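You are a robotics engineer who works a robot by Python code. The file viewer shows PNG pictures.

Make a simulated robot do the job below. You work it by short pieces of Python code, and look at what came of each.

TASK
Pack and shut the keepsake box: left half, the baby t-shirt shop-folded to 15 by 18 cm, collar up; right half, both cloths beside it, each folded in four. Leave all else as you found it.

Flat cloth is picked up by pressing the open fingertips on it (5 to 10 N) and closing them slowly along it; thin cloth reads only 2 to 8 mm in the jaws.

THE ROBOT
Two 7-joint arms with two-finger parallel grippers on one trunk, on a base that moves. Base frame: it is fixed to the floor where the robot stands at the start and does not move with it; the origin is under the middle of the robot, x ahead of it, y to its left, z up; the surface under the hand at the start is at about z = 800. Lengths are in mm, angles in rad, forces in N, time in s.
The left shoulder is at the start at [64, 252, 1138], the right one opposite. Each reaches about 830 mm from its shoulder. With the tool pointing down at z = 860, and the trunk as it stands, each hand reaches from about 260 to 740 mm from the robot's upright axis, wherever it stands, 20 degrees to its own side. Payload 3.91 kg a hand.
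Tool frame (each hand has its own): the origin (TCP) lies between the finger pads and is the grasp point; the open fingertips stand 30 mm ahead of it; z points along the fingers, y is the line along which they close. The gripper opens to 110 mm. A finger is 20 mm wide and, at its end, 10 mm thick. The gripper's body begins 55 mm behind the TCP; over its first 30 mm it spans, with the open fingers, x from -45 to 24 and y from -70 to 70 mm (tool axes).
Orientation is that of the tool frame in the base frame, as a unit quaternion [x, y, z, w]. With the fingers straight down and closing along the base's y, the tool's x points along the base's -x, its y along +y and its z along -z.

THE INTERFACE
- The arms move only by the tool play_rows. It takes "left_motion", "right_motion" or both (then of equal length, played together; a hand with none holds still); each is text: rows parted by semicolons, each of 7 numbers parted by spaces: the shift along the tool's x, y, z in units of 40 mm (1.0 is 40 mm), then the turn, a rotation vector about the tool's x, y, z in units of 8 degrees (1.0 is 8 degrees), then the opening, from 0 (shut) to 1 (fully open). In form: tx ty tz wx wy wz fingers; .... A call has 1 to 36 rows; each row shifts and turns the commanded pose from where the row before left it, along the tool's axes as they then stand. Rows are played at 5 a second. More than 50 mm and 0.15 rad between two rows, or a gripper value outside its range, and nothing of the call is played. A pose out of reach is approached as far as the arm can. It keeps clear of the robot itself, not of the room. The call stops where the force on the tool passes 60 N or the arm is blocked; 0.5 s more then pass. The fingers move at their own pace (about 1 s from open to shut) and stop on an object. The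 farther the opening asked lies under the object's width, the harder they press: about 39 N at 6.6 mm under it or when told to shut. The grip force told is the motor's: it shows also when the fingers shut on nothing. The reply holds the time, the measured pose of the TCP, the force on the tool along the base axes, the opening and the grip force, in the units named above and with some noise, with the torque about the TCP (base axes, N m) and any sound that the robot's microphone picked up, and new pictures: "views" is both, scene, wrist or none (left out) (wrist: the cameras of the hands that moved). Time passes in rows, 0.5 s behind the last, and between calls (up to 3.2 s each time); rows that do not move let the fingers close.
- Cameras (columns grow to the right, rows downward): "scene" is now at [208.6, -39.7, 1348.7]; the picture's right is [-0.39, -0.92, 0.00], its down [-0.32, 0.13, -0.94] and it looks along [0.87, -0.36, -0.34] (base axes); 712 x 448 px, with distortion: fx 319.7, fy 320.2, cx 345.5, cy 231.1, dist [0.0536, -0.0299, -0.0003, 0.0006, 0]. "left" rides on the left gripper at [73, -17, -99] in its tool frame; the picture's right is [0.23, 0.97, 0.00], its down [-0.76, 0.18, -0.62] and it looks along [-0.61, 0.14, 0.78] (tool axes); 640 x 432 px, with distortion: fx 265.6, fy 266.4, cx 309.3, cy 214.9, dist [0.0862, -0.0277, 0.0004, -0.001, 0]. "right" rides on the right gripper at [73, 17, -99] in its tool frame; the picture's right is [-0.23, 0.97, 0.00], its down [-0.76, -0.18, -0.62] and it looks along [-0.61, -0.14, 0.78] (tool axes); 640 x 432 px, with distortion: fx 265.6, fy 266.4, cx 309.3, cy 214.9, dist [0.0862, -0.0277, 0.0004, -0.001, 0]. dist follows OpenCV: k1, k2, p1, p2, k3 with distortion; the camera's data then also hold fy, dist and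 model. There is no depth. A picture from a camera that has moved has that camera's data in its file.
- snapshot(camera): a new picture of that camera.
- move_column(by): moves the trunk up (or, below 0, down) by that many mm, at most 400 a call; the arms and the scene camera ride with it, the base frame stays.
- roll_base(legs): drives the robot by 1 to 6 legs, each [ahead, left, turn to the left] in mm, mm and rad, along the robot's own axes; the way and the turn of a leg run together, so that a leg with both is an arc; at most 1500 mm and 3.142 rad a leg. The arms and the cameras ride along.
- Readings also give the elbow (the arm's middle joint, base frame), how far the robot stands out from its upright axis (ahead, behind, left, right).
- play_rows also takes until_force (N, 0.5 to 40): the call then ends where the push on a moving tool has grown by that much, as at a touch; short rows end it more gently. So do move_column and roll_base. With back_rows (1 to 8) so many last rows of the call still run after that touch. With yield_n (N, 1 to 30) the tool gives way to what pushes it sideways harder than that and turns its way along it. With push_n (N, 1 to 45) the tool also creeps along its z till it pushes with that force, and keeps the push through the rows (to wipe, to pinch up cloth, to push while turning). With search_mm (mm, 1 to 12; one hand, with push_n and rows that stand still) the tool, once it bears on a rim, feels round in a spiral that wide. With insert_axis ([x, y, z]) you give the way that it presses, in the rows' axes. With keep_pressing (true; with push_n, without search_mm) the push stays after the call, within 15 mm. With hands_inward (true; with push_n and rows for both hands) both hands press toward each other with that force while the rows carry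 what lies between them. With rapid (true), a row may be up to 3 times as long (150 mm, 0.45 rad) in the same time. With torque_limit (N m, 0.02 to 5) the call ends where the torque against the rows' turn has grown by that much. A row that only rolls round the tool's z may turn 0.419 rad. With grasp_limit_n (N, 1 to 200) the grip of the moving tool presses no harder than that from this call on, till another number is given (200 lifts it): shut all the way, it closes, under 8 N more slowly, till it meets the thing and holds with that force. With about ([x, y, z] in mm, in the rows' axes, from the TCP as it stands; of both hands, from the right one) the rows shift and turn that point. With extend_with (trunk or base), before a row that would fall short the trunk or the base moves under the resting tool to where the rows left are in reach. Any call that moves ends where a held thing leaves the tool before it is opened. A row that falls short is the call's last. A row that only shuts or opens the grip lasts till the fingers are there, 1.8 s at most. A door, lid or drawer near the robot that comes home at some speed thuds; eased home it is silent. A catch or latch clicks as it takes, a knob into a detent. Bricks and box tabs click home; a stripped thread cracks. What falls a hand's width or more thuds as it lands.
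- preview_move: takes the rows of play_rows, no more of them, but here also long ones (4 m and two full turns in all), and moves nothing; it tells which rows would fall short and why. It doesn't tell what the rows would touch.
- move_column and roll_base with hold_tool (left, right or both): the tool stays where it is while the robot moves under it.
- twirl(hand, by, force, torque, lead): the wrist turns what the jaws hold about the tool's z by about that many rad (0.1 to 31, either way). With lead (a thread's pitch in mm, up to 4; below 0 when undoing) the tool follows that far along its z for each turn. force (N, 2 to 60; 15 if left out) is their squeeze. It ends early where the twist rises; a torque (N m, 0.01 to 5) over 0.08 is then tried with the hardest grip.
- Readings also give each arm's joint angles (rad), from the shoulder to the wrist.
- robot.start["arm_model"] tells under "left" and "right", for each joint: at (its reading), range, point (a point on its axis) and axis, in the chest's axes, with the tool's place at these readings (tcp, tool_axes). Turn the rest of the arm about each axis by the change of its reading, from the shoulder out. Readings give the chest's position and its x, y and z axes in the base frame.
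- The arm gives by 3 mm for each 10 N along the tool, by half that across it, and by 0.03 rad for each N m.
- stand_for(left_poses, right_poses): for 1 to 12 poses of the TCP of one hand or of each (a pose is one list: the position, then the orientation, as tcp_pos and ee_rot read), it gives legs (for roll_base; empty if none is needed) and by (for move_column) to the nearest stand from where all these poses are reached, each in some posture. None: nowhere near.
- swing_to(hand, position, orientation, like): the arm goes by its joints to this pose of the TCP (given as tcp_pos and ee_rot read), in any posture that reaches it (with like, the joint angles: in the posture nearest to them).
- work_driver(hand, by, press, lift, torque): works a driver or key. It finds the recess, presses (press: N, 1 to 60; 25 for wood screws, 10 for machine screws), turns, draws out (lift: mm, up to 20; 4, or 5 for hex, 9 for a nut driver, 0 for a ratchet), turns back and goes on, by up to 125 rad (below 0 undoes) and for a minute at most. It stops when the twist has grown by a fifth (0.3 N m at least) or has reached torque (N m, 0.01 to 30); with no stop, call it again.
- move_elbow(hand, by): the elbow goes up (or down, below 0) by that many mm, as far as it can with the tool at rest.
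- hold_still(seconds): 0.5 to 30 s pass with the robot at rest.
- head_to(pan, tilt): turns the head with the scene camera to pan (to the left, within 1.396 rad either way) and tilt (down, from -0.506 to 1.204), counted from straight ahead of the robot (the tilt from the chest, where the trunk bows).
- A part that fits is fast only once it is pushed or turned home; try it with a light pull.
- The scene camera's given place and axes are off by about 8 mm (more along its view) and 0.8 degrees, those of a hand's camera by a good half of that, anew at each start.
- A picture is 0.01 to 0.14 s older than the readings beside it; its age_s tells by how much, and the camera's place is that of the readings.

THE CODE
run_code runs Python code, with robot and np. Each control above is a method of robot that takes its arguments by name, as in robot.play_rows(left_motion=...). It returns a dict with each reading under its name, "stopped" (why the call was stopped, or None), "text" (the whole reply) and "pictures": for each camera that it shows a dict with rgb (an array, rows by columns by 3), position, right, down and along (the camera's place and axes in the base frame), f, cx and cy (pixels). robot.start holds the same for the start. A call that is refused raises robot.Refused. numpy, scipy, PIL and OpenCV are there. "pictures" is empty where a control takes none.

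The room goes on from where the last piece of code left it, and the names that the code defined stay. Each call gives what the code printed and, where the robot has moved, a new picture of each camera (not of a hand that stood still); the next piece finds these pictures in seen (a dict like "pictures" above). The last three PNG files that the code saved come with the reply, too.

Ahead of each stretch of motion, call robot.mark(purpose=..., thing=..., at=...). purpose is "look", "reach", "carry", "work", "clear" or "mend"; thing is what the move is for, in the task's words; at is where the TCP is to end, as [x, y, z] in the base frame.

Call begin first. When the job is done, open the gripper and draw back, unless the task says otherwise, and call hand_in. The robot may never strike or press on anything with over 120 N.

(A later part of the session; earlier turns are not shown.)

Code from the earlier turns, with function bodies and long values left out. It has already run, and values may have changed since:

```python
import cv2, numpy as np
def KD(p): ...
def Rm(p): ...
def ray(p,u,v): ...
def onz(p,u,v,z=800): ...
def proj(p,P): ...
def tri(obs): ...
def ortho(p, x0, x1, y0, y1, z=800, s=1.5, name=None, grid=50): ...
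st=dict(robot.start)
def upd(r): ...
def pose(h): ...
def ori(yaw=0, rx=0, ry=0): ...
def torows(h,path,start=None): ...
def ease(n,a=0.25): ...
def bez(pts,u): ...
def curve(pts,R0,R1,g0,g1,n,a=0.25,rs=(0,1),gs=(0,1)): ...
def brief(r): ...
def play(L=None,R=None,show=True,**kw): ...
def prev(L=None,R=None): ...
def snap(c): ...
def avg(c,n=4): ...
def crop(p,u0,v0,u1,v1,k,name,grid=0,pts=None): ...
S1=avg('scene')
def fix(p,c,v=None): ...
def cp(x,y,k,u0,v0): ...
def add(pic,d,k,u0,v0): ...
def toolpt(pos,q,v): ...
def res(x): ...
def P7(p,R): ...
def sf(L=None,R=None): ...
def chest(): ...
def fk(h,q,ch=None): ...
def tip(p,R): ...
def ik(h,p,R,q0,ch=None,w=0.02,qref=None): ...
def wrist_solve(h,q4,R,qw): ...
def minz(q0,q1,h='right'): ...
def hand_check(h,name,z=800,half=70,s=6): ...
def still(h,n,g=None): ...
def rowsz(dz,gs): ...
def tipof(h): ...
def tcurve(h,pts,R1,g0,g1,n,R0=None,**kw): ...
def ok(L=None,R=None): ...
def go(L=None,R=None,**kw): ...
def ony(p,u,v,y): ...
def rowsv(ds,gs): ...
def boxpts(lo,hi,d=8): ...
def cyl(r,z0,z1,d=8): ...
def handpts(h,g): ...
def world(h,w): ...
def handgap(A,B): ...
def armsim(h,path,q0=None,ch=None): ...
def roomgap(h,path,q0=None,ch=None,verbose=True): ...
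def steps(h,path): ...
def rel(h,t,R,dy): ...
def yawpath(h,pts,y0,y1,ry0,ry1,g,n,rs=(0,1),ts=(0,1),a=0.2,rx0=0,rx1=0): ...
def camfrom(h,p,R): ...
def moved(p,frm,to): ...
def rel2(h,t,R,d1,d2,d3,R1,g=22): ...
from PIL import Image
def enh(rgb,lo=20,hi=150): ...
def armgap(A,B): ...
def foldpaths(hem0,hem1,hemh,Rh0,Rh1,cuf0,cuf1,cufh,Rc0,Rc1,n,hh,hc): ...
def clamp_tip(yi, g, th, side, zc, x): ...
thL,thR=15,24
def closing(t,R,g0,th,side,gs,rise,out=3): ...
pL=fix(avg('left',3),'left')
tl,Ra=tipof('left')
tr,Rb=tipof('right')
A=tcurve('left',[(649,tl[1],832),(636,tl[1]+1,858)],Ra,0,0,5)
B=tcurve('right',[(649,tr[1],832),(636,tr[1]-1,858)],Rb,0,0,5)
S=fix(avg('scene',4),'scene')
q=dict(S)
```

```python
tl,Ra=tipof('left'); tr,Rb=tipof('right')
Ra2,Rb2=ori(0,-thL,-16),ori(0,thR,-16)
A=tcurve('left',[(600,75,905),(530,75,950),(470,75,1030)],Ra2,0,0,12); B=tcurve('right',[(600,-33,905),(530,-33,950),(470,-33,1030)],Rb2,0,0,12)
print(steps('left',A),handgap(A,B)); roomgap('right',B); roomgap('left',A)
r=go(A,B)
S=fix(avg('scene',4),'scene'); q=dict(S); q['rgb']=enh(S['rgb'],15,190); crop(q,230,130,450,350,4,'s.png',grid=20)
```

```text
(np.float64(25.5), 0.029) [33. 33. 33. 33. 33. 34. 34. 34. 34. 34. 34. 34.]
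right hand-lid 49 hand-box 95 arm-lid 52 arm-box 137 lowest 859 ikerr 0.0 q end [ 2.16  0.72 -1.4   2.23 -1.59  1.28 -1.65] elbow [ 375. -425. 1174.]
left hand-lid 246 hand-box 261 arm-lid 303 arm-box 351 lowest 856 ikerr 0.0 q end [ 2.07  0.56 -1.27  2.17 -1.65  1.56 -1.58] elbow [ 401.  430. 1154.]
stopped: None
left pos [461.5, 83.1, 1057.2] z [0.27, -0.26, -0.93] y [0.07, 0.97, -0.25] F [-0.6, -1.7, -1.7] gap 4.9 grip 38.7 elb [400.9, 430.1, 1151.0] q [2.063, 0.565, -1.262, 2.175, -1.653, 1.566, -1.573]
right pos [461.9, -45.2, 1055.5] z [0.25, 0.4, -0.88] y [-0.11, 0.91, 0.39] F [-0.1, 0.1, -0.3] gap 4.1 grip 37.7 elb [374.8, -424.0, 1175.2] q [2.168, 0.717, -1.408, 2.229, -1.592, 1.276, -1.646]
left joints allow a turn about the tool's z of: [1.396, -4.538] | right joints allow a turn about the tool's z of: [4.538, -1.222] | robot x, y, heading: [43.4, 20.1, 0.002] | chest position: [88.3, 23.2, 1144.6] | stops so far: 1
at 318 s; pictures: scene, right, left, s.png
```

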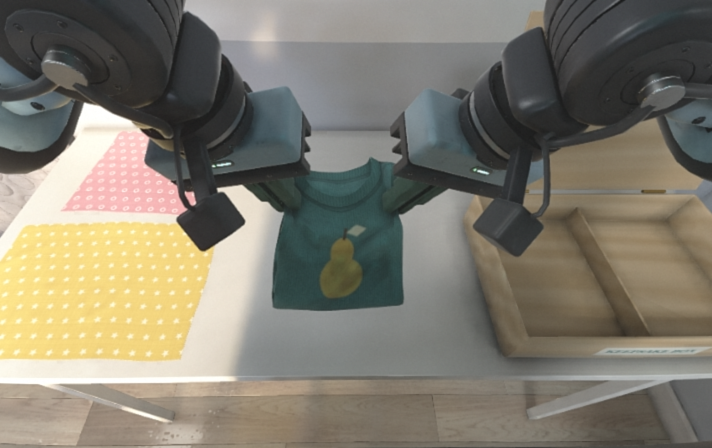

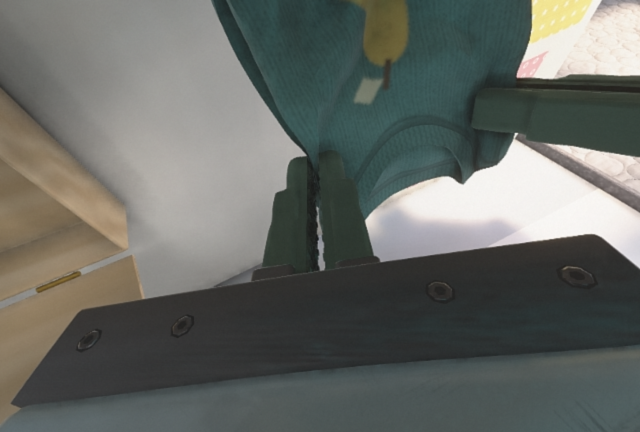

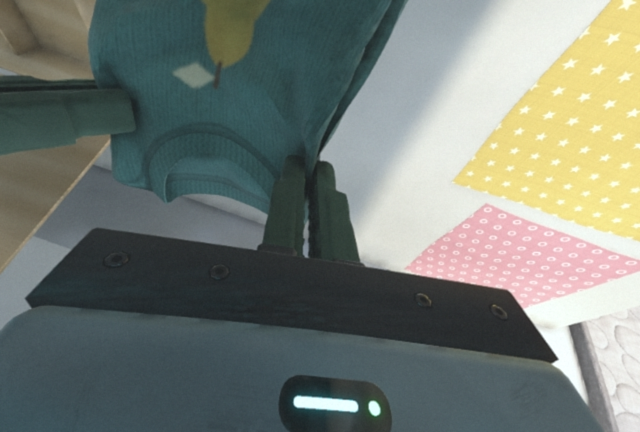

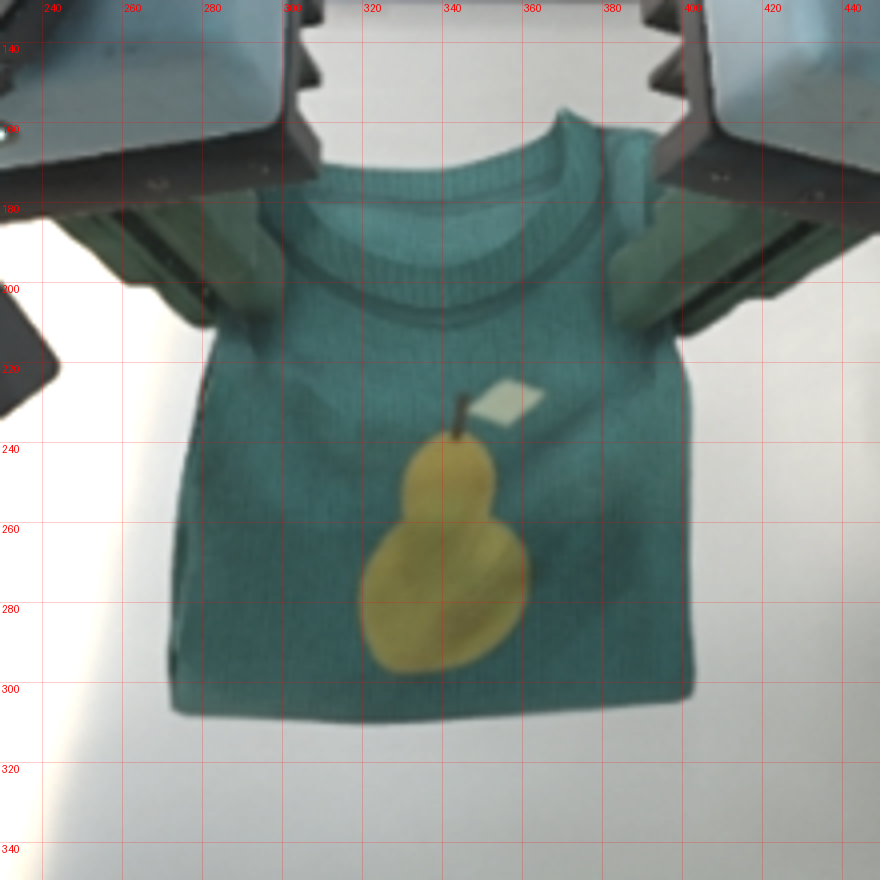

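```python
a=ray(S,272,306); b=ray(S,403,302); c=np.array(S['position'])
d=143/np.linalg.norm(a-b); print('fold corners',(c+a*d).round(),(c+b*d).round())
print('tips',tipof('left')[0],tipof('right')[0])
r=upd(robot.roll_base(legs=[[15,-338,0]])); brief(r)
S=fix(avg('scene',4),'scene'); Image.fromarray(S['rgb']).resize((1424,896),Image.LANCZOS).save('s.png')
```

```text
fold corners [383.  96. 960.] [387. -47. 960.]
tips [ 469.45   75.26 1029.35] [ 469.44  -33.09 1029.11]
stopped: None
left pos [477.3, -257.3, 1057.3] z [0.27, -0.26, -0.93] y [0.07, 0.97, -0.25] F [-0.4, -1.5, -1.7] gap 4.9 grip 38.4 elb [417.1, 90.0, 1151.1] q [2.063, 0.565, -1.264, 2.18, -1.662, 1.564, -1.569]
right pos [478.3, -385.7, 1055.5] z [0.25, 0.4, -0.88] y [-0.12, 0.91, 0.39] F [-0.3, 0.4, -0.4] gap 4.1 grip 37.8 elb [391.2, -765.0, 1175.0] q [2.168, 0.717, -1.408, 2.229, -1.593, 1.276, -1.646]
robot x, y, heading: [59.5, -317.2, 0.003] | chest position: [104.6, -317.6, 1144.6] | stops so far: 1
at 322 s; pictures: scene, right, left, s.png
```

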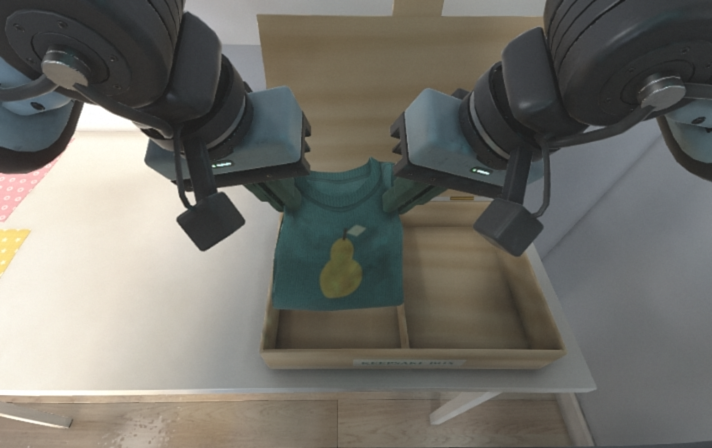

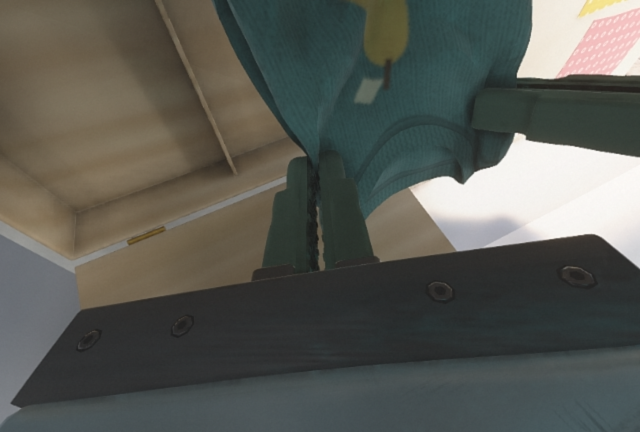

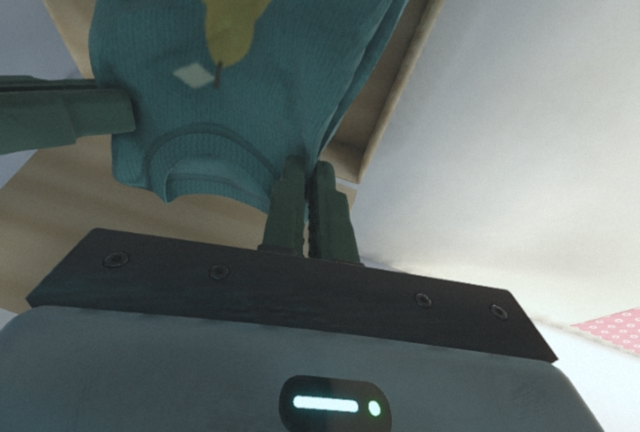

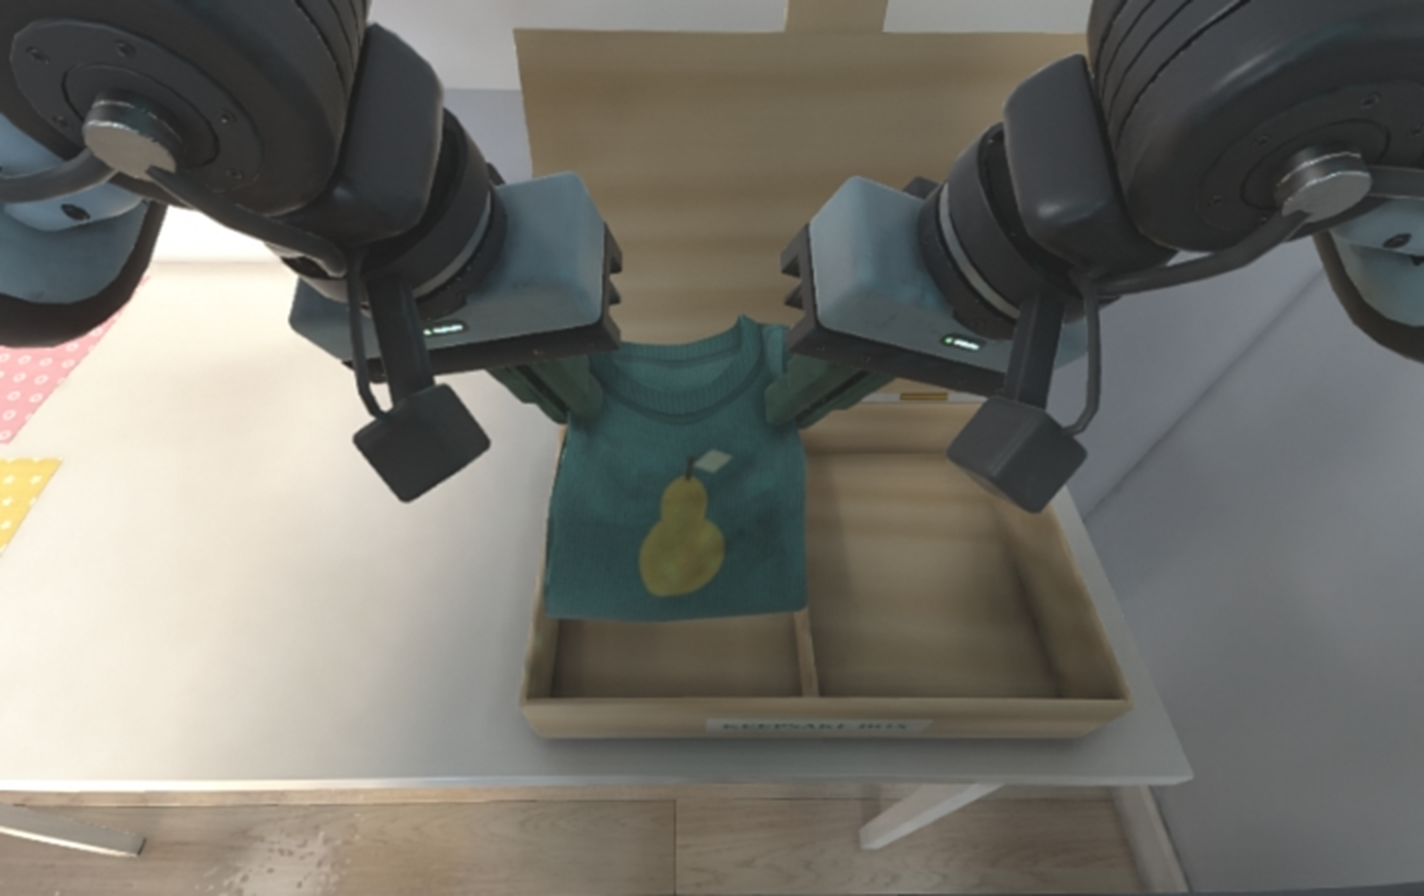

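```python
crop(S,240,290,590,390,4,'s.png',grid=20)
print('rim outer',onz(S,260,351,872).round(),onz(S,567,353,872).round(),'inner',onz(S,263,349,872).round(),onz(S,562,350,872).round(),'divider',onz(S,401,310,840).round(),onz(S,405,346,840).round())
tl,Ra=tipof('left'); tr,Rb=tipof('right'); print(tl,tr)
yl,yr=-266,-374
Ra2,Rb2=ori(0,-thL,-4),ori(0,thR,-4)
A=tcurve('left',[(508,yl,990),(505,yl,900),(515,yl,860),(545,yl,832)],Ra2,0,0,16,rs=(0.2,1)); B=tcurve('right',[(508,yr,990),(505,yr,900),(515,yr,860),(545,yr,832)],Rb2,0,0,16,rs=(0.2,1))
print([(p+Q.apply([0,0,30])).round().tolist() for p,Q,g in A]); print(roomgap('left',A)[:,:4].round().T); print(roomgap('right',B)[:,:4].round().T); print(ok(A,B))
```

```text
rim outer [ 378. -218.  872.] [ 376. -604.  872.] inner [ 381. -221.  872.] [ 379. -599.  872.] divider [ 445. -409.  840.] [ 393. -408.  840.]
[ 485.48 -265.14 1029.52] [ 485.83 -373.59 1029.11]
[[488.0, -265.0, 1025.0], [491.0, -265.0, 1017.0], [495.0, -265.0, 1006.0], [498.0, -266.0, 991.0], [501.0, -266.0, 976.0], [503.0, -266.0, 960.0], [506.0, -266.0, 944.0], [508.0, -266.0, 928.0], [510.0, -266.0, 912.0], [513.0, -266.0, 896.0], [517.0, -266.0, 880.0], [522.0, -266.0, 865.0], [529.0, -266.0, 852.0], [535.0, -266.0, 842.0], [541.0, -266.0, 836.0], [545.0, -266.0, 832.0]]
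left hand-lid 59 hand-box 14 arm-lid 95 arm-box 122 lowest 829 ikerr 0.0 q end [ 1.74  0.52 -1.47  1.81 -1.82  1.31 -1.88] elbow [ 412.   76. 1049.]
[[171. 166. 160. 153. 147. 140. 134. 128. 122. 113. 104.  94.  83.  73.  65.  59.]
 [151. 143. 133. 119. 104.  89.  75.  62.  49.  40.  30.  22.  19.  17.  15.  14.]
 [237. 233. 228. 221. 211. 201. 191. 181. 171. 160. 148. 135. 122. 111. 101.  95.]
 [283. 276. 267. 255. 242. 230. 217. 205. 192. 180. 168. 154. 142. 132. 126. 122.]]
right hand-lid 52 hand-box 16 arm-lid 91 arm-box 117 lowest 827 ikerr 0.0 q end [ 1.82  0.63 -1.61  1.85 -1.7   1.04 -1.95] elbow [ 403. -741. 1073.]
[[166. 161. 155. 149. 141. 133. 126. 119. 111. 103.  94.  84.  74.  64.  57.  52.]
 [177. 172. 162. 148. 132. 117. 102.  87.  73.  59.  46.  37.  27.  20.  17.  16.]
 [226. 221. 217. 211. 203. 194. 185. 175. 165. 155. 143. 131. 118. 107.  97.  91.]
 [263. 256. 248. 236. 224. 212. 200. 188. 176. 165. 153. 142. 132. 125. 120. 117.]]
True
at 322 s; pictures: scene, s.png
```

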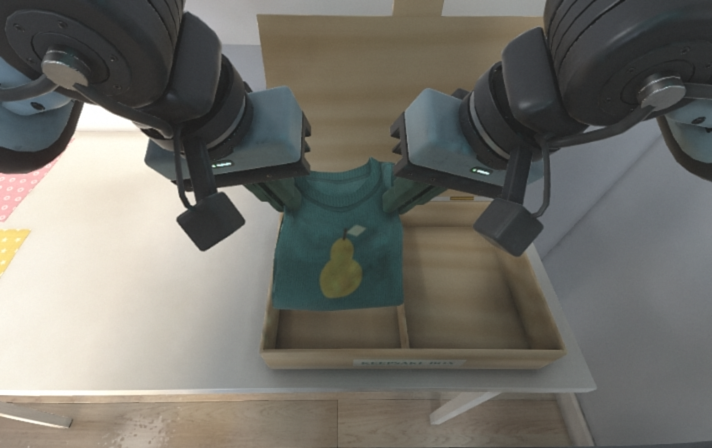

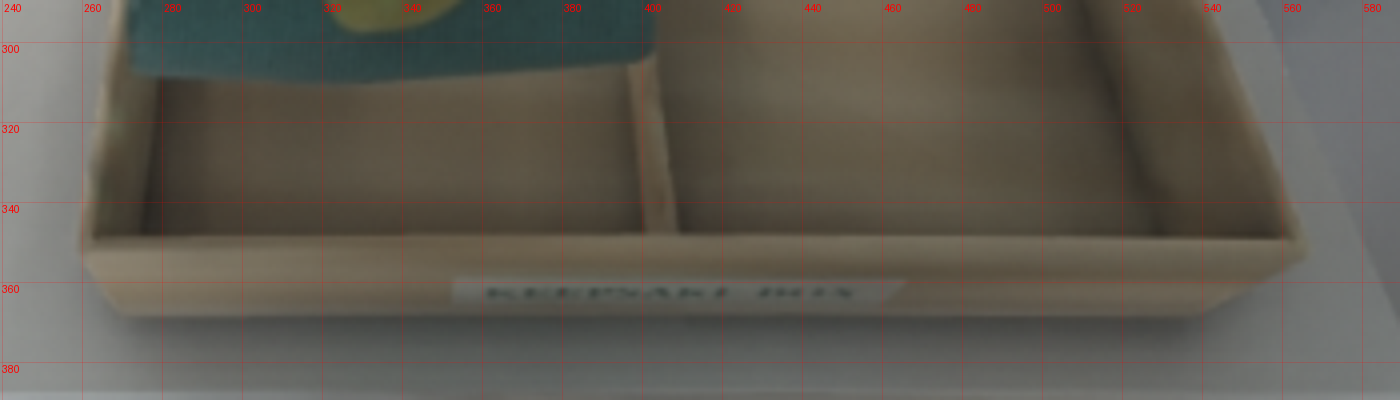

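```python
yl,yr=-263,-371
A=tcurve('left',[(502,yl,990),(497,yl,900),(510,yl,858),(545,yl,826)],Ra2,0,0,16,rs=(0.2,1)); B=tcurve('right',[(502,yr,990),(497,yr,900),(510,yr,858),(545,yr,825)],Rb2,0,0,16,rs=(0.2,1))
roomgap('left',A); roomgap('right',B)
robot.mark(purpose='carry',thing='folded baby t-shirt',at=A[-1][0].tolist())
r=go(A,B)
S=fix(avg('scene',4),'scene'); q=dict(S); q['rgb']=enh(S['rgb'],15,160); crop(q,230,150,450,380,4,'s.png',grid=20)
```

```text
left hand-lid 58 hand-box 10 arm-lid 94 arm-box 116 lowest 823 ikerr 0.0 q end [ 1.73  0.53 -1.48  1.81 -1.83  1.3  -1.89] elbow [ 410.   78. 1046.]
right hand-lid 52 hand-box 15 arm-lid 90 arm-box 112 lowest 820 ikerr 0.0 q end [ 1.81  0.62 -1.62  1.84 -1.71  1.03 -1.95] elbow [ 404. -738. 1069.]
stopped: None
left pos [542.5, -256.4, 854.4] z [0.07, -0.26, -0.96] y [0.02, 0.97, -0.26] F [-0.6, -1.0, -0.9] gap 4.9 grip 38.6 elb [408.9, 76.9, 1043.0] q [1.717, 0.527, -1.464, 1.812, -1.847, 1.311, -1.888]
right pos [542.2, -383.9, 852.5] z [0.06, 0.41, -0.91] y [-0.03, 0.91, 0.4] F [-0.5, 0.0, 0.2] gap 4.1 grip 37.7 elb [403.8, -738.8, 1069.9] q [1.813, 0.625, -1.618, 1.843, -1.717, 1.033, -1.946]
left joints allow a turn about the tool's z of: [1.047, -5.236] | right joints allow a turn about the tool's z of: [5.061, -1.047] | robot x, y, heading: [59.5, -317.5, 0.003] | chest position: [104.1, -318.1, 1144.8] | stops so far: 1
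at 326 s; pictures: scene, right, left, s.png
```

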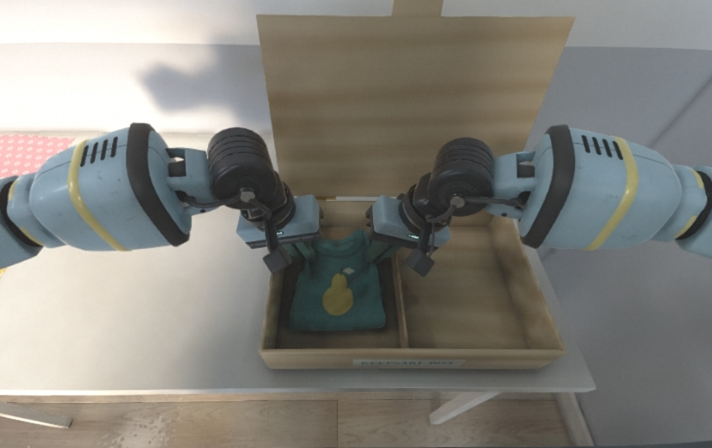

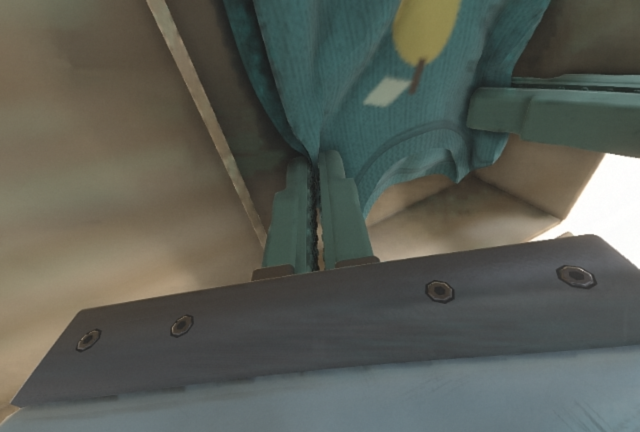

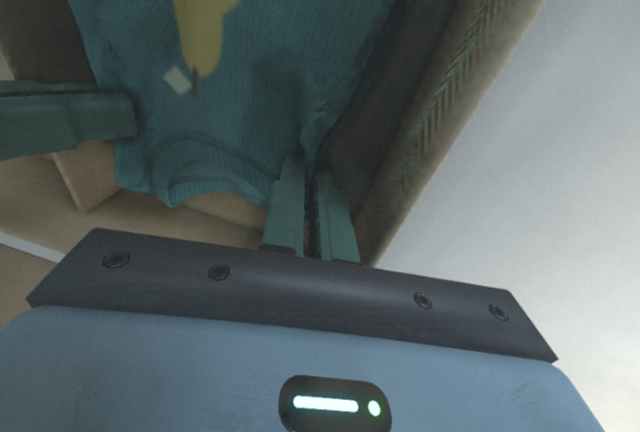

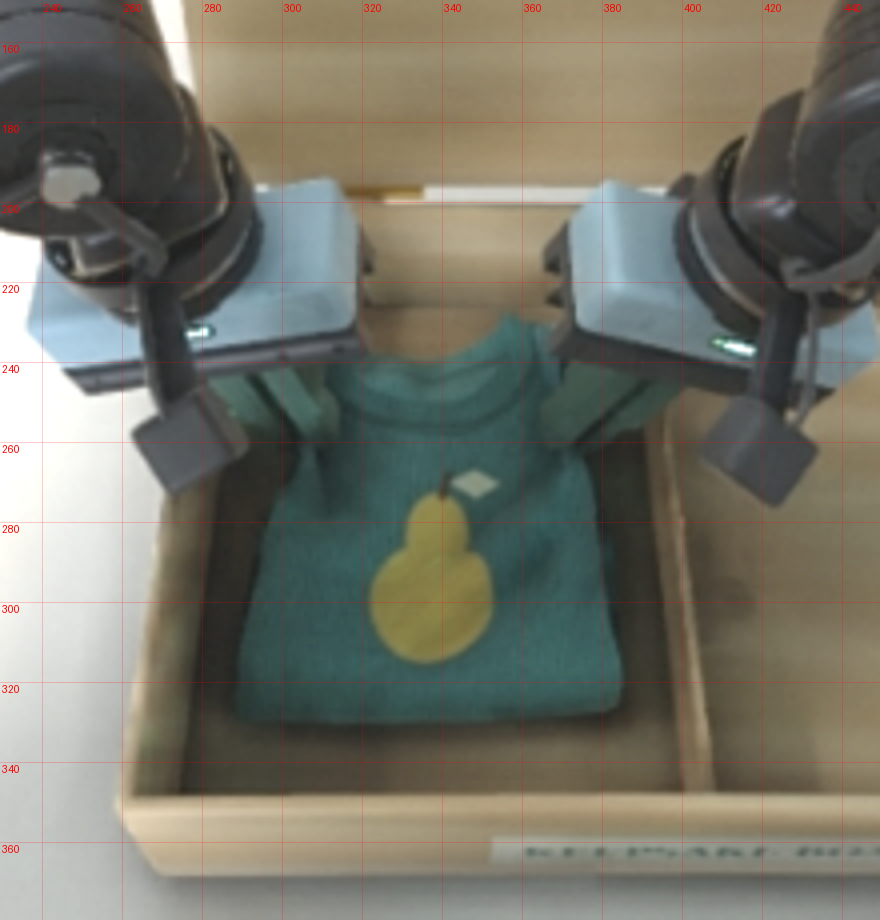

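```python
tl,Ra=tipof('left'); tr,Rb=tipof('right')
A=[(tip(tl,Ra),Ra,g) for g in (12,17,18)]; B=[(tip(tr,Rb),Rb,g) for g in (12,19,22)]
A2=tcurve('left',[tl,tl+[0,6,40],tl+[-5,14,100],(490,-170,950)],ori(0,0,0),18,24,10,R0=Ra,rs=(0.4,1))
B2=tcurve('right',[tr,tr+[0,-14,40],tr+[-5,-30,100],(490,-470,950)],ori(0,0,0),22,24,10,R0=Rb,rs=(0.4,1))
A+=A2; B+=B2
print(roomgap('left',A)[:,1].round()); print(roomgap('right',B)[:,1].round()); print(handgap(A,B))
robot.mark(purpose='clear',thing='folded baby t-shirt',at=A[-1][0].tolist())
r=go(A,B)
S=fix(avg('scene',6),'scene'); q=dict(S); q['rgb']=enh(S['rgb'],15,160); crop(q,230,170,450,380,4,'s.png',grid=20)
print(st['trunk travel left (down, up)'])
```

```text
left hand-lid 59 hand-box 2 arm-lid 95 arm-box 116 lowest 820 ikerr 0.0 q end [ 1.98  0.68 -1.39  2.05 -1.55  1.72 -1.78] elbow [ 398.  121. 1124.]
[ 5.  2.  2.  3.  4. 10. 13. 31. 48. 63. 72. 78. 82.]
right hand-lid 52 hand-box 5 arm-lid 91 arm-box 113 lowest 816 ikerr 0.0 q end [ 2.16  0.71 -1.6   2.06 -1.47  1.57 -1.79] elbow [ 394. -763. 1167.]
[  9.   6.   5.   5.  13.  20.  38.  58.  78.  94. 105. 111. 115.]
[ 33.  33.  33.  37.  44.  57.  75.  85.  98. 115. 135. 151. 160.]
stopped: None
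left pos [490.7, -169.2, 980.3] z [-0.0, -0.0, -1.0] y [0.0, 1.0, -0.0] F [0.2, 0.0, -0.2] gap 22.7 grip 0.1 elb [397.8, 122.1, 1123.9] q [1.984, 0.681, -1.393, 2.044, -1.539, 1.717, -1.787]
right pos [490.1, -470.8, 979.5] z [0.0, 0.0, -1.0] y [-0.0, 1.0, 0.0] F [0.2, 0.1, -0.1] gap 25.1 grip 0.0 elb [392.7, -765.2, 1165.2] q [2.157, 0.716, -1.595, 2.061, -1.47, 1.571, -1.792]
left joints allow a turn about the tool's z of: [1.222, -4.712] | right joints allow a turn about the tool's z of: [5.061, -1.222] | robot x, y, heading: [59.5, -317.5, 0.003] | chest position: [104.6, -318.3, 1143.9] | stops so far: 1
[-399.0, 115.0]
at 329 s; pictures: scene, right, left, s.png
```

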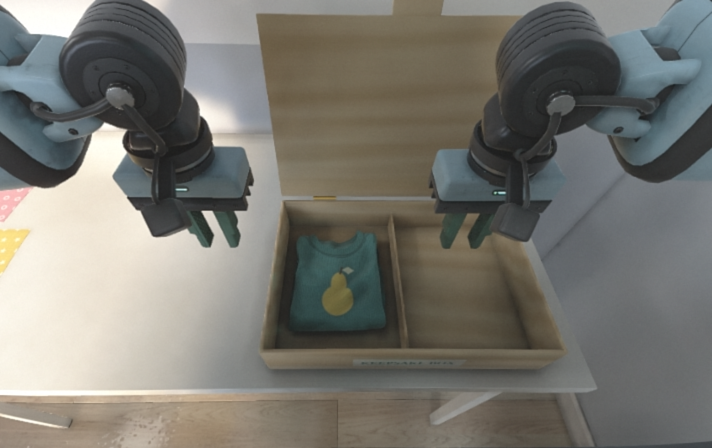

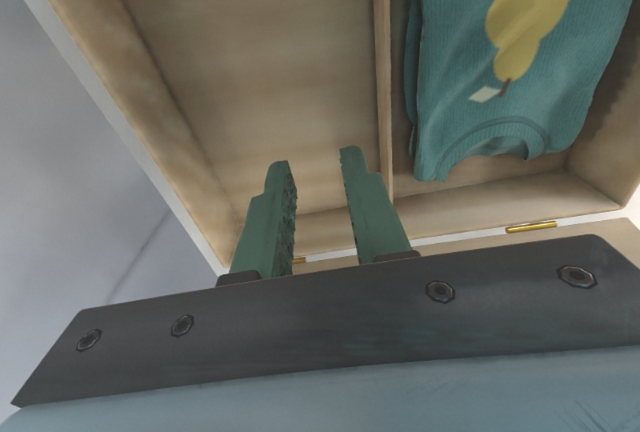

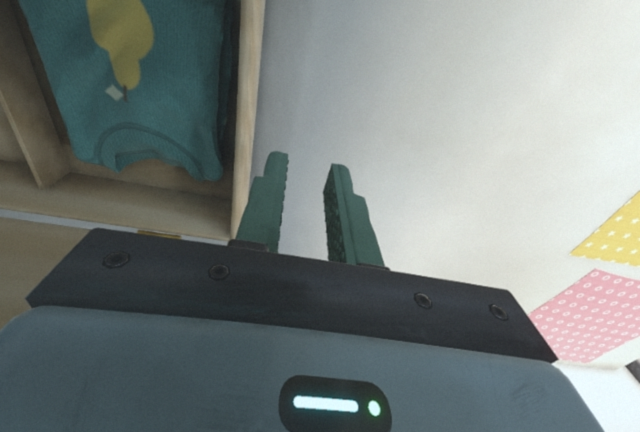

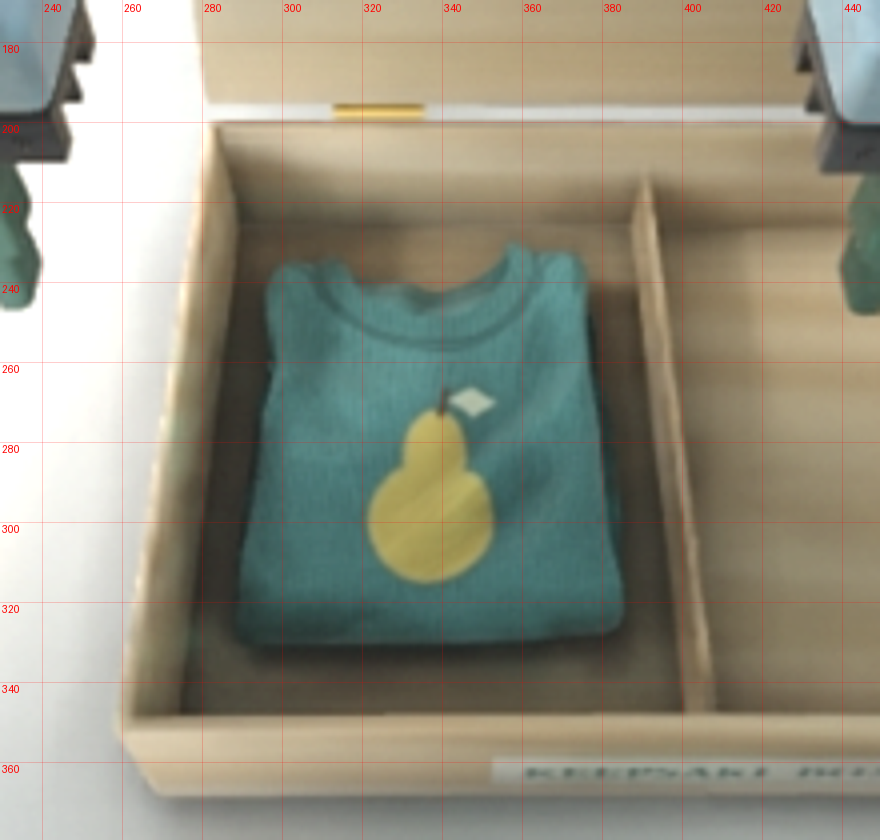

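```python
pL=fix(avg('left',4),'left'); pR=fix(avg('right',4),'right')
print('neck L',tri([(S,313,235),(pL,181,172),(pR,528,159)]),'neck R',tri([(S,359,230),(pL,115,172),(pR,445,181)]))
print('sh L',tri([(S,298,236),(pL,219,179),(pR,570,148)]),'sh R',tri([(S,374,234),(pL,76,160),(pR,416,178)]))
print('fold',[onz(S,u,v,814).round().tolist() for u,v in [(288,328),(335,330),(385,326),(293,290),(381,290)]])
print('stem',tri([(S,340,272),(pL,128,88),(pR,509,79)]))
q=dict(pL); q['rgb']=enh(pL['rgb'],15,130); crop(q,0,0,280,230,3,'l.png',grid=20)
q=dict(pR); q['rgb']=enh(pR['rgb'],15,160); crop(q,370,0,640,230,3,'r.png',grid=20)
for n in ['S0','S1','S2','S3','Sp','c1']:
    v=globals().get(n)
    if isinstance(v,dict) and 'along' in v: print(n,np.round(v['position']),np.round(v['along'],2))
Image.fromarray(S1['rgb']).resize((1424,896)).save('s1.png')
```

```text
neck L (array([ 586.61, -279.39,  832.35]), [7.966269443265734, 5.640676381582847, 5.122299996762387]) neck R (array([ 603.44, -352.64,  824.72]), [0.9034358834790268, 0.5620859559151103, 0.4133216848278482])
sh L (array([ 587.99, -246.  ,  827.65]), [1.5067037618582595, 2.2525473091610158, 1.8430072852868509]) sh R (array([ 592.37, -381.34,  828.14]), [1.742128879989619, 1.8440774179901294, 2.1739845366116946])
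fold [[428.0, -241.0, 814.0], [425.0, -312.0, 814.0], [431.0, -387.0, 814.0], [490.0, -243.0, 814.0], [490.0, -386.0, 814.0]]
stem (array([ 509.82, -318.4 ,  835.28]), [1.433536703929846, 1.4433018658621561, 0.10870399985915201])
S0 [ 210.  -42. 1346.] [ 0.86 -0.38 -0.34]
S1 [ 193.    0. 1291.] [ 0.58  0.   -0.81]
S2 [ 174.   -2. 1270.] [ 0.37 -0.02 -0.93]
S3 [ 327.   58. 1289.] [ 0.6  -0.02 -0.8 ]
Sp [ 189.   -2. 1289.] [ 0.6  -0.02 -0.8 ]
c1 [ 383. -385.  942.] [ 0.33  0.61 -0.72]
at 329 s; pictures: l.png, r.png, s1.png
```

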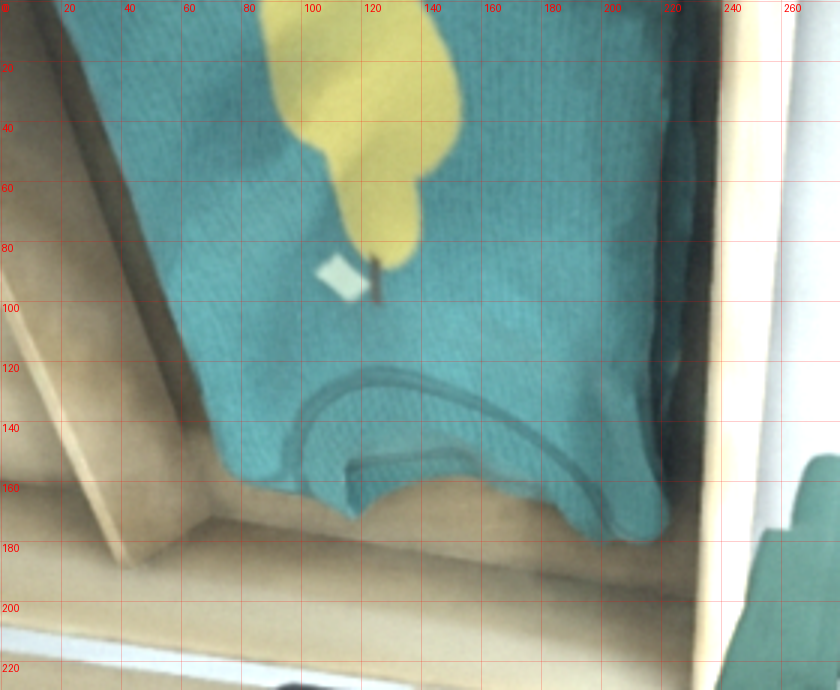

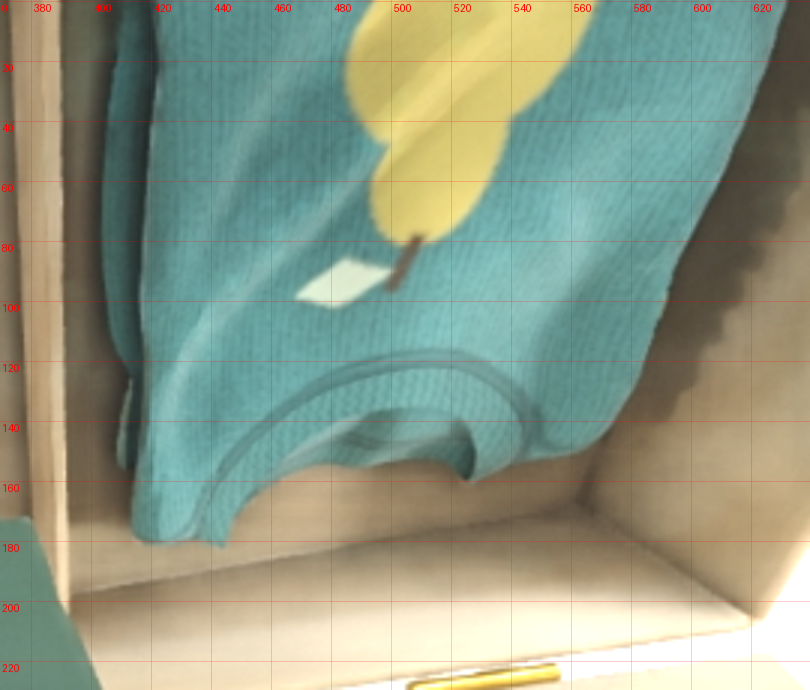

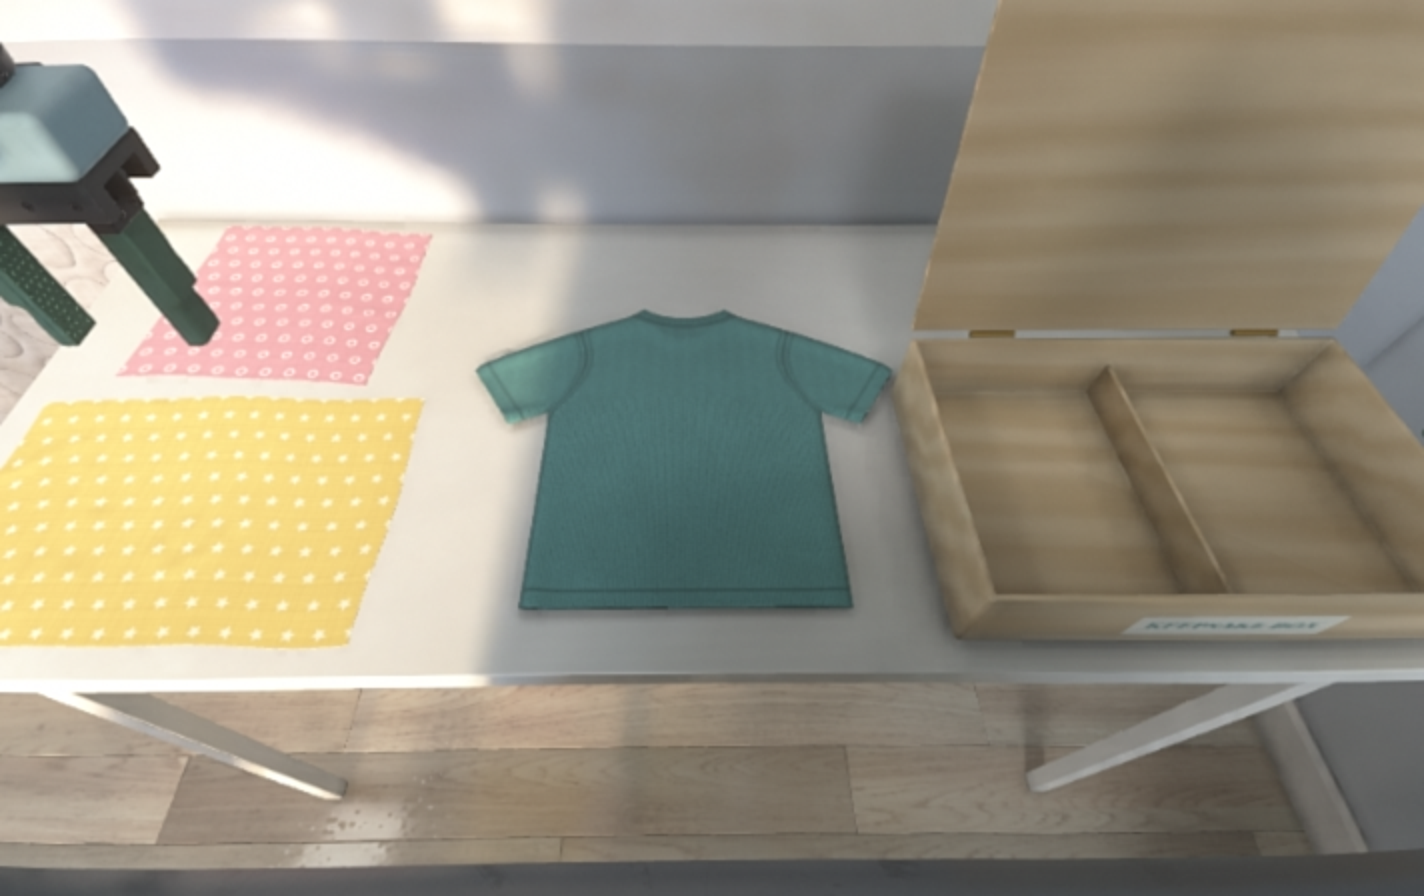

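```python
robot.mark(purpose='look',thing='the way to the cloths',at=list(st['left_tcp_pos']))
r=upd(robot.head_to(pan=1.3,tilt=0.62))
SL=fix(r['pictures']['scene'],'scene'); Image.fromarray(SL['rgb']).resize((1424,896),Image.LANCZOS).save('s.png')
print([ (k,v) for k,v in st.items() if 'stands' in k])
```

```text
[('stands out', [480.0, 290.0, 510.0, 510.0])]
at 331 s; pictures: scene, s.png
```

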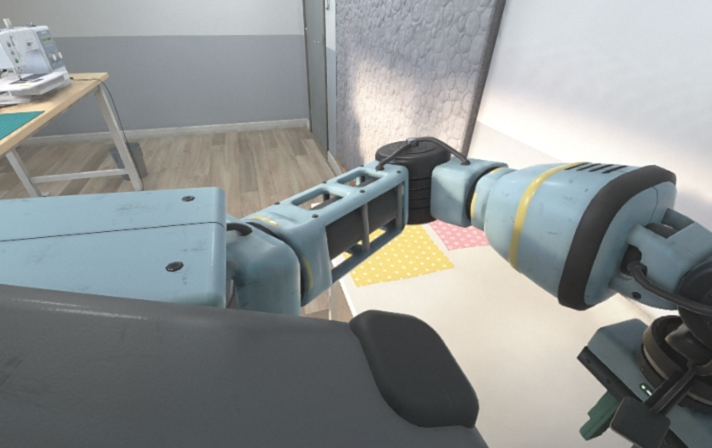

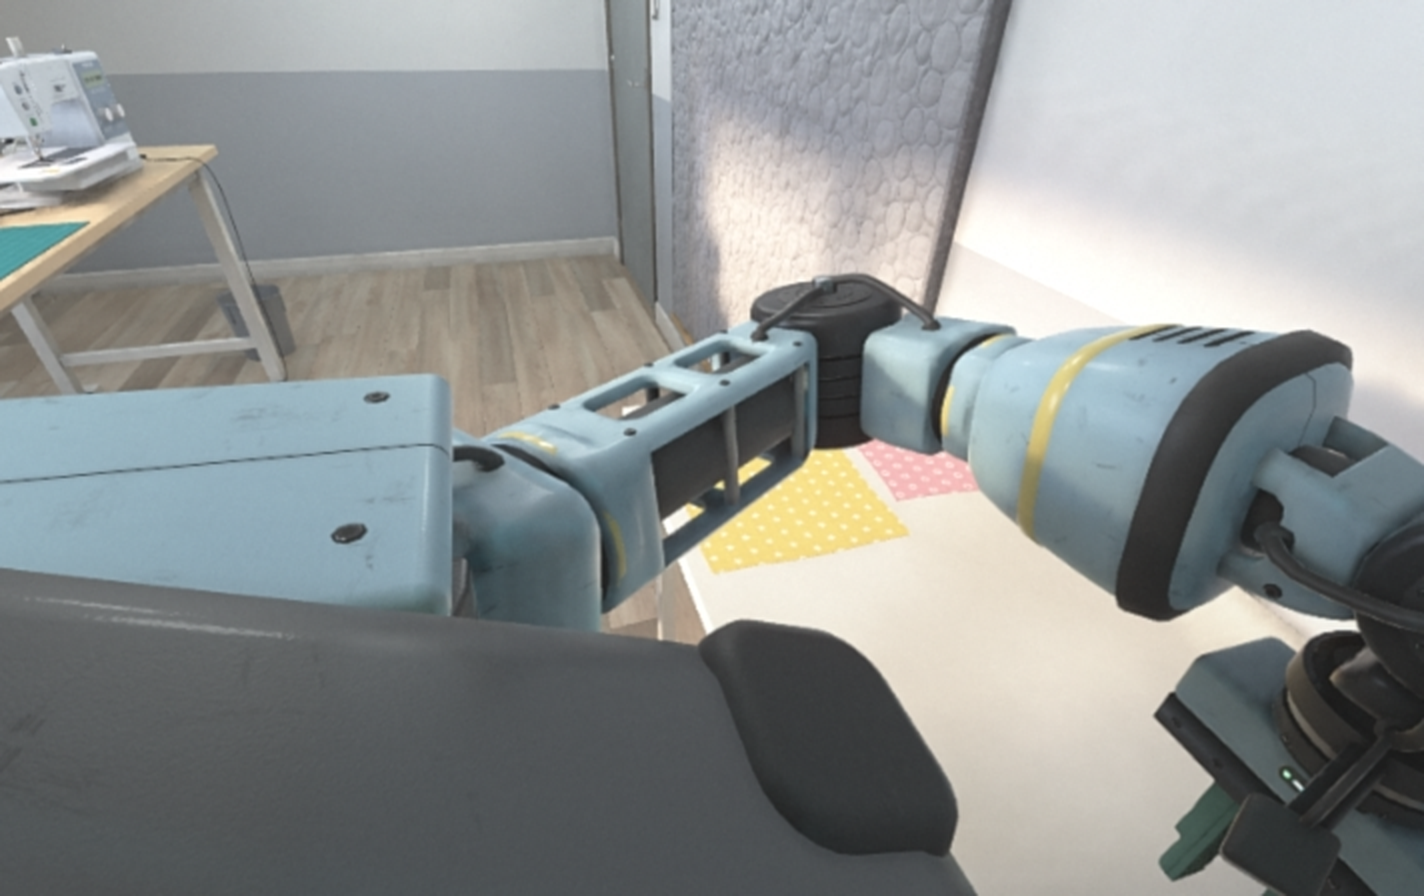

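```python
print(onz(SL,140,190,0).round(),onz(SL,108,74,750).round(),onz(SL,0,152,750).round(),onz(SL,328,160,0).round())
```

```text
[-764. 2605.    0.] [-941. 3476.  750.] [-880. 1544.  750.] [ 923. 2832.    0.]
at 331 s; pictures: none, as the robot has not moved
```

```python
robot.mark(purpose='reach',thing='yellow cloth',at=[602,605,832])
r=upd(robot.head_to(pan=0,tilt=0.93))
r=upd(robot.roll_base(legs=[[25,812,0]])); brief(r)
S=fix(avg('scene',5),'scene'); ortho(S,330,930,200,680,z=801,s=1.8,name='o.png')
pL=fix(avg('left',3),'left'); pR=fix(avg('right',3),'right')
```

```text
stopped: None
left pos [518.6, 644.5, 980.5] z [-0.01, -0.0, -1.0] y [0.01, 1.0, -0.0] F [-0.1, 0.3, -0.3] gap 22.7 grip 0.1 elb [428.8, 935.8, 1124.2] q [1.984, 0.681, -1.393, 2.042, -1.539, 1.717, -1.787]
right pos [515.1, 344.0, 980.2] z [0.0, 0.01, -1.0] y [0.01, 1.0, 0.01] F [0.0, 0.0, 0.0] gap 25.1 grip 0.1 elb [415.1, 50.9, 1165.0] q [2.157, 0.714, -1.593, 2.058, -1.47, 1.571, -1.792]
robot x, y, heading: [82.9, 500.7, -0.003] | chest position: [130.5, 500.3, 1143.9] | stops so far: 1
at 341 s; pictures: scene, right, left, o.png
```

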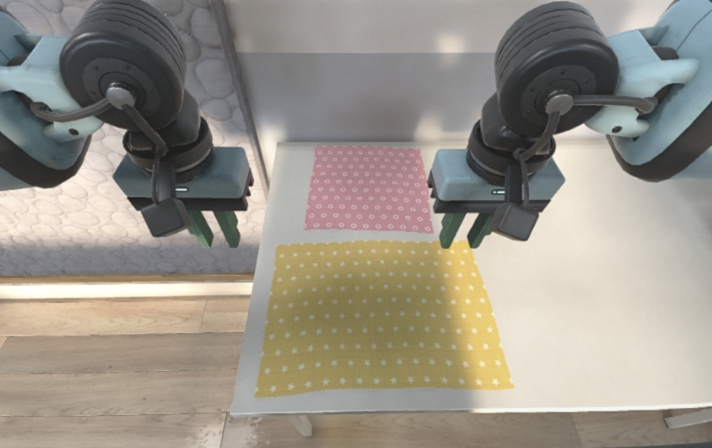

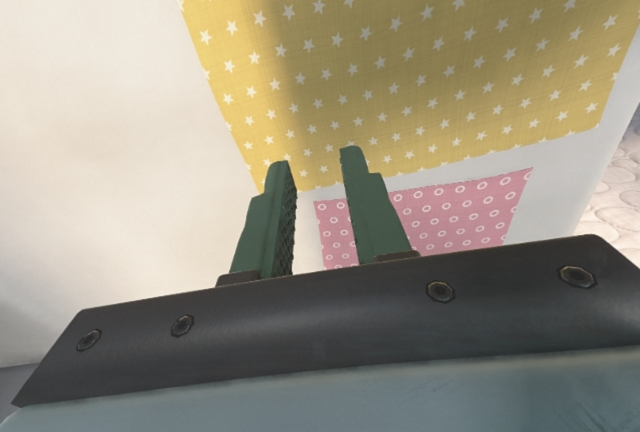

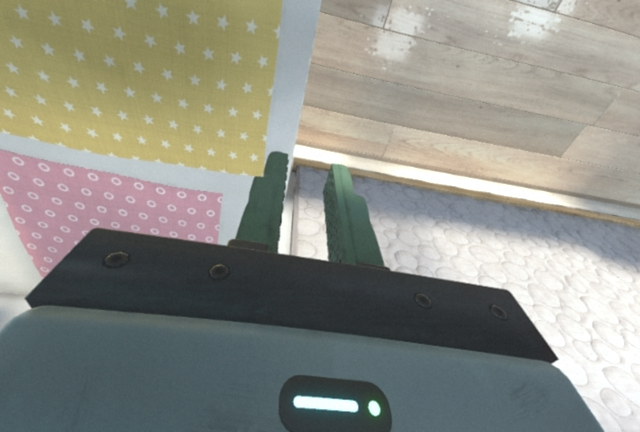

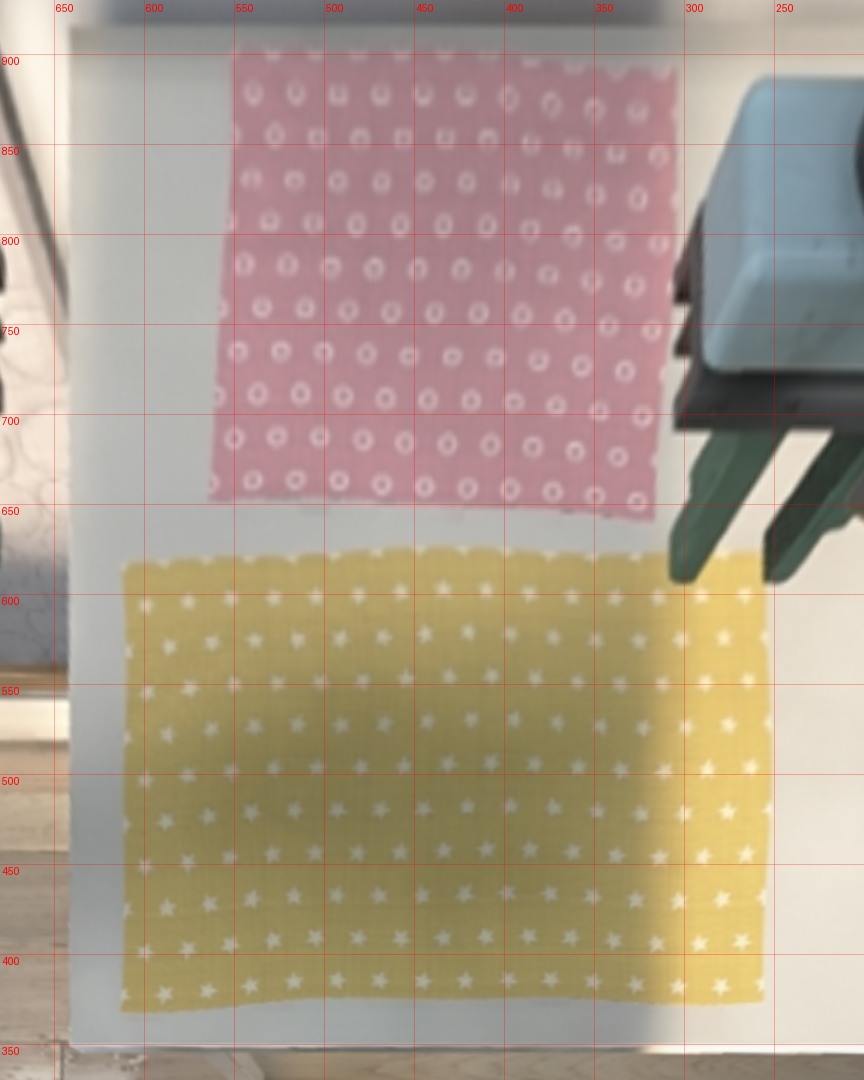

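```python
R0=ori(0,0,0)
A=tcurve('left',[(590,630,930),(601,593,890),(601,593,830)],R0,23,26,10)
B=tcurve('right',[(400,380,930),(384,594,900),(384,594,830)],R0,25,26,10)
print(steps('left',A),steps('right',B),handgap(A,B),armgap(A,B))
print(ok(A+[(tip((601,593,798),R0),R0,26)],B+[(tip((384,594,798),R0),R0,26)]))
A2=tcurve('left',[(601,593,801),(601,590,860),(601,545,900)],ori(0,8,0),0,0,6,R0=R0); B2=tcurve('right',[(384,594,801),(384,591,860),(384,546,900)],ori(0,8,0),0,0,6,R0=R0)
A3=tcurve('left',[(601,545,900),(604,505,880),(608,500,820)],ori(0,22,0),0,0,6,R0=ori(0,8,0)); B3=tcurve('right',[(384,546,900),(386,505,880),(389,500,820)],ori(0,25,0),0,0,6,R0=ori(0,8,0))
print(ok(A+A2+A3,B+B2+B3),handgap(A2+A3,B2+B3))
```

```text
(np.float64(20.8), 0.002) (np.float64(40.7), 0.001) [153. 135. 106.  85.  47.  43.  50.  59.  61.  62.] [188, 172, 148, 130, 105, 93, 90, 82, 76, 71]
True
True [62. 62. 62. 62. 62. 62. 62. 62. 63. 63. 64. 64.]
at 341 s; pictures: scene
```

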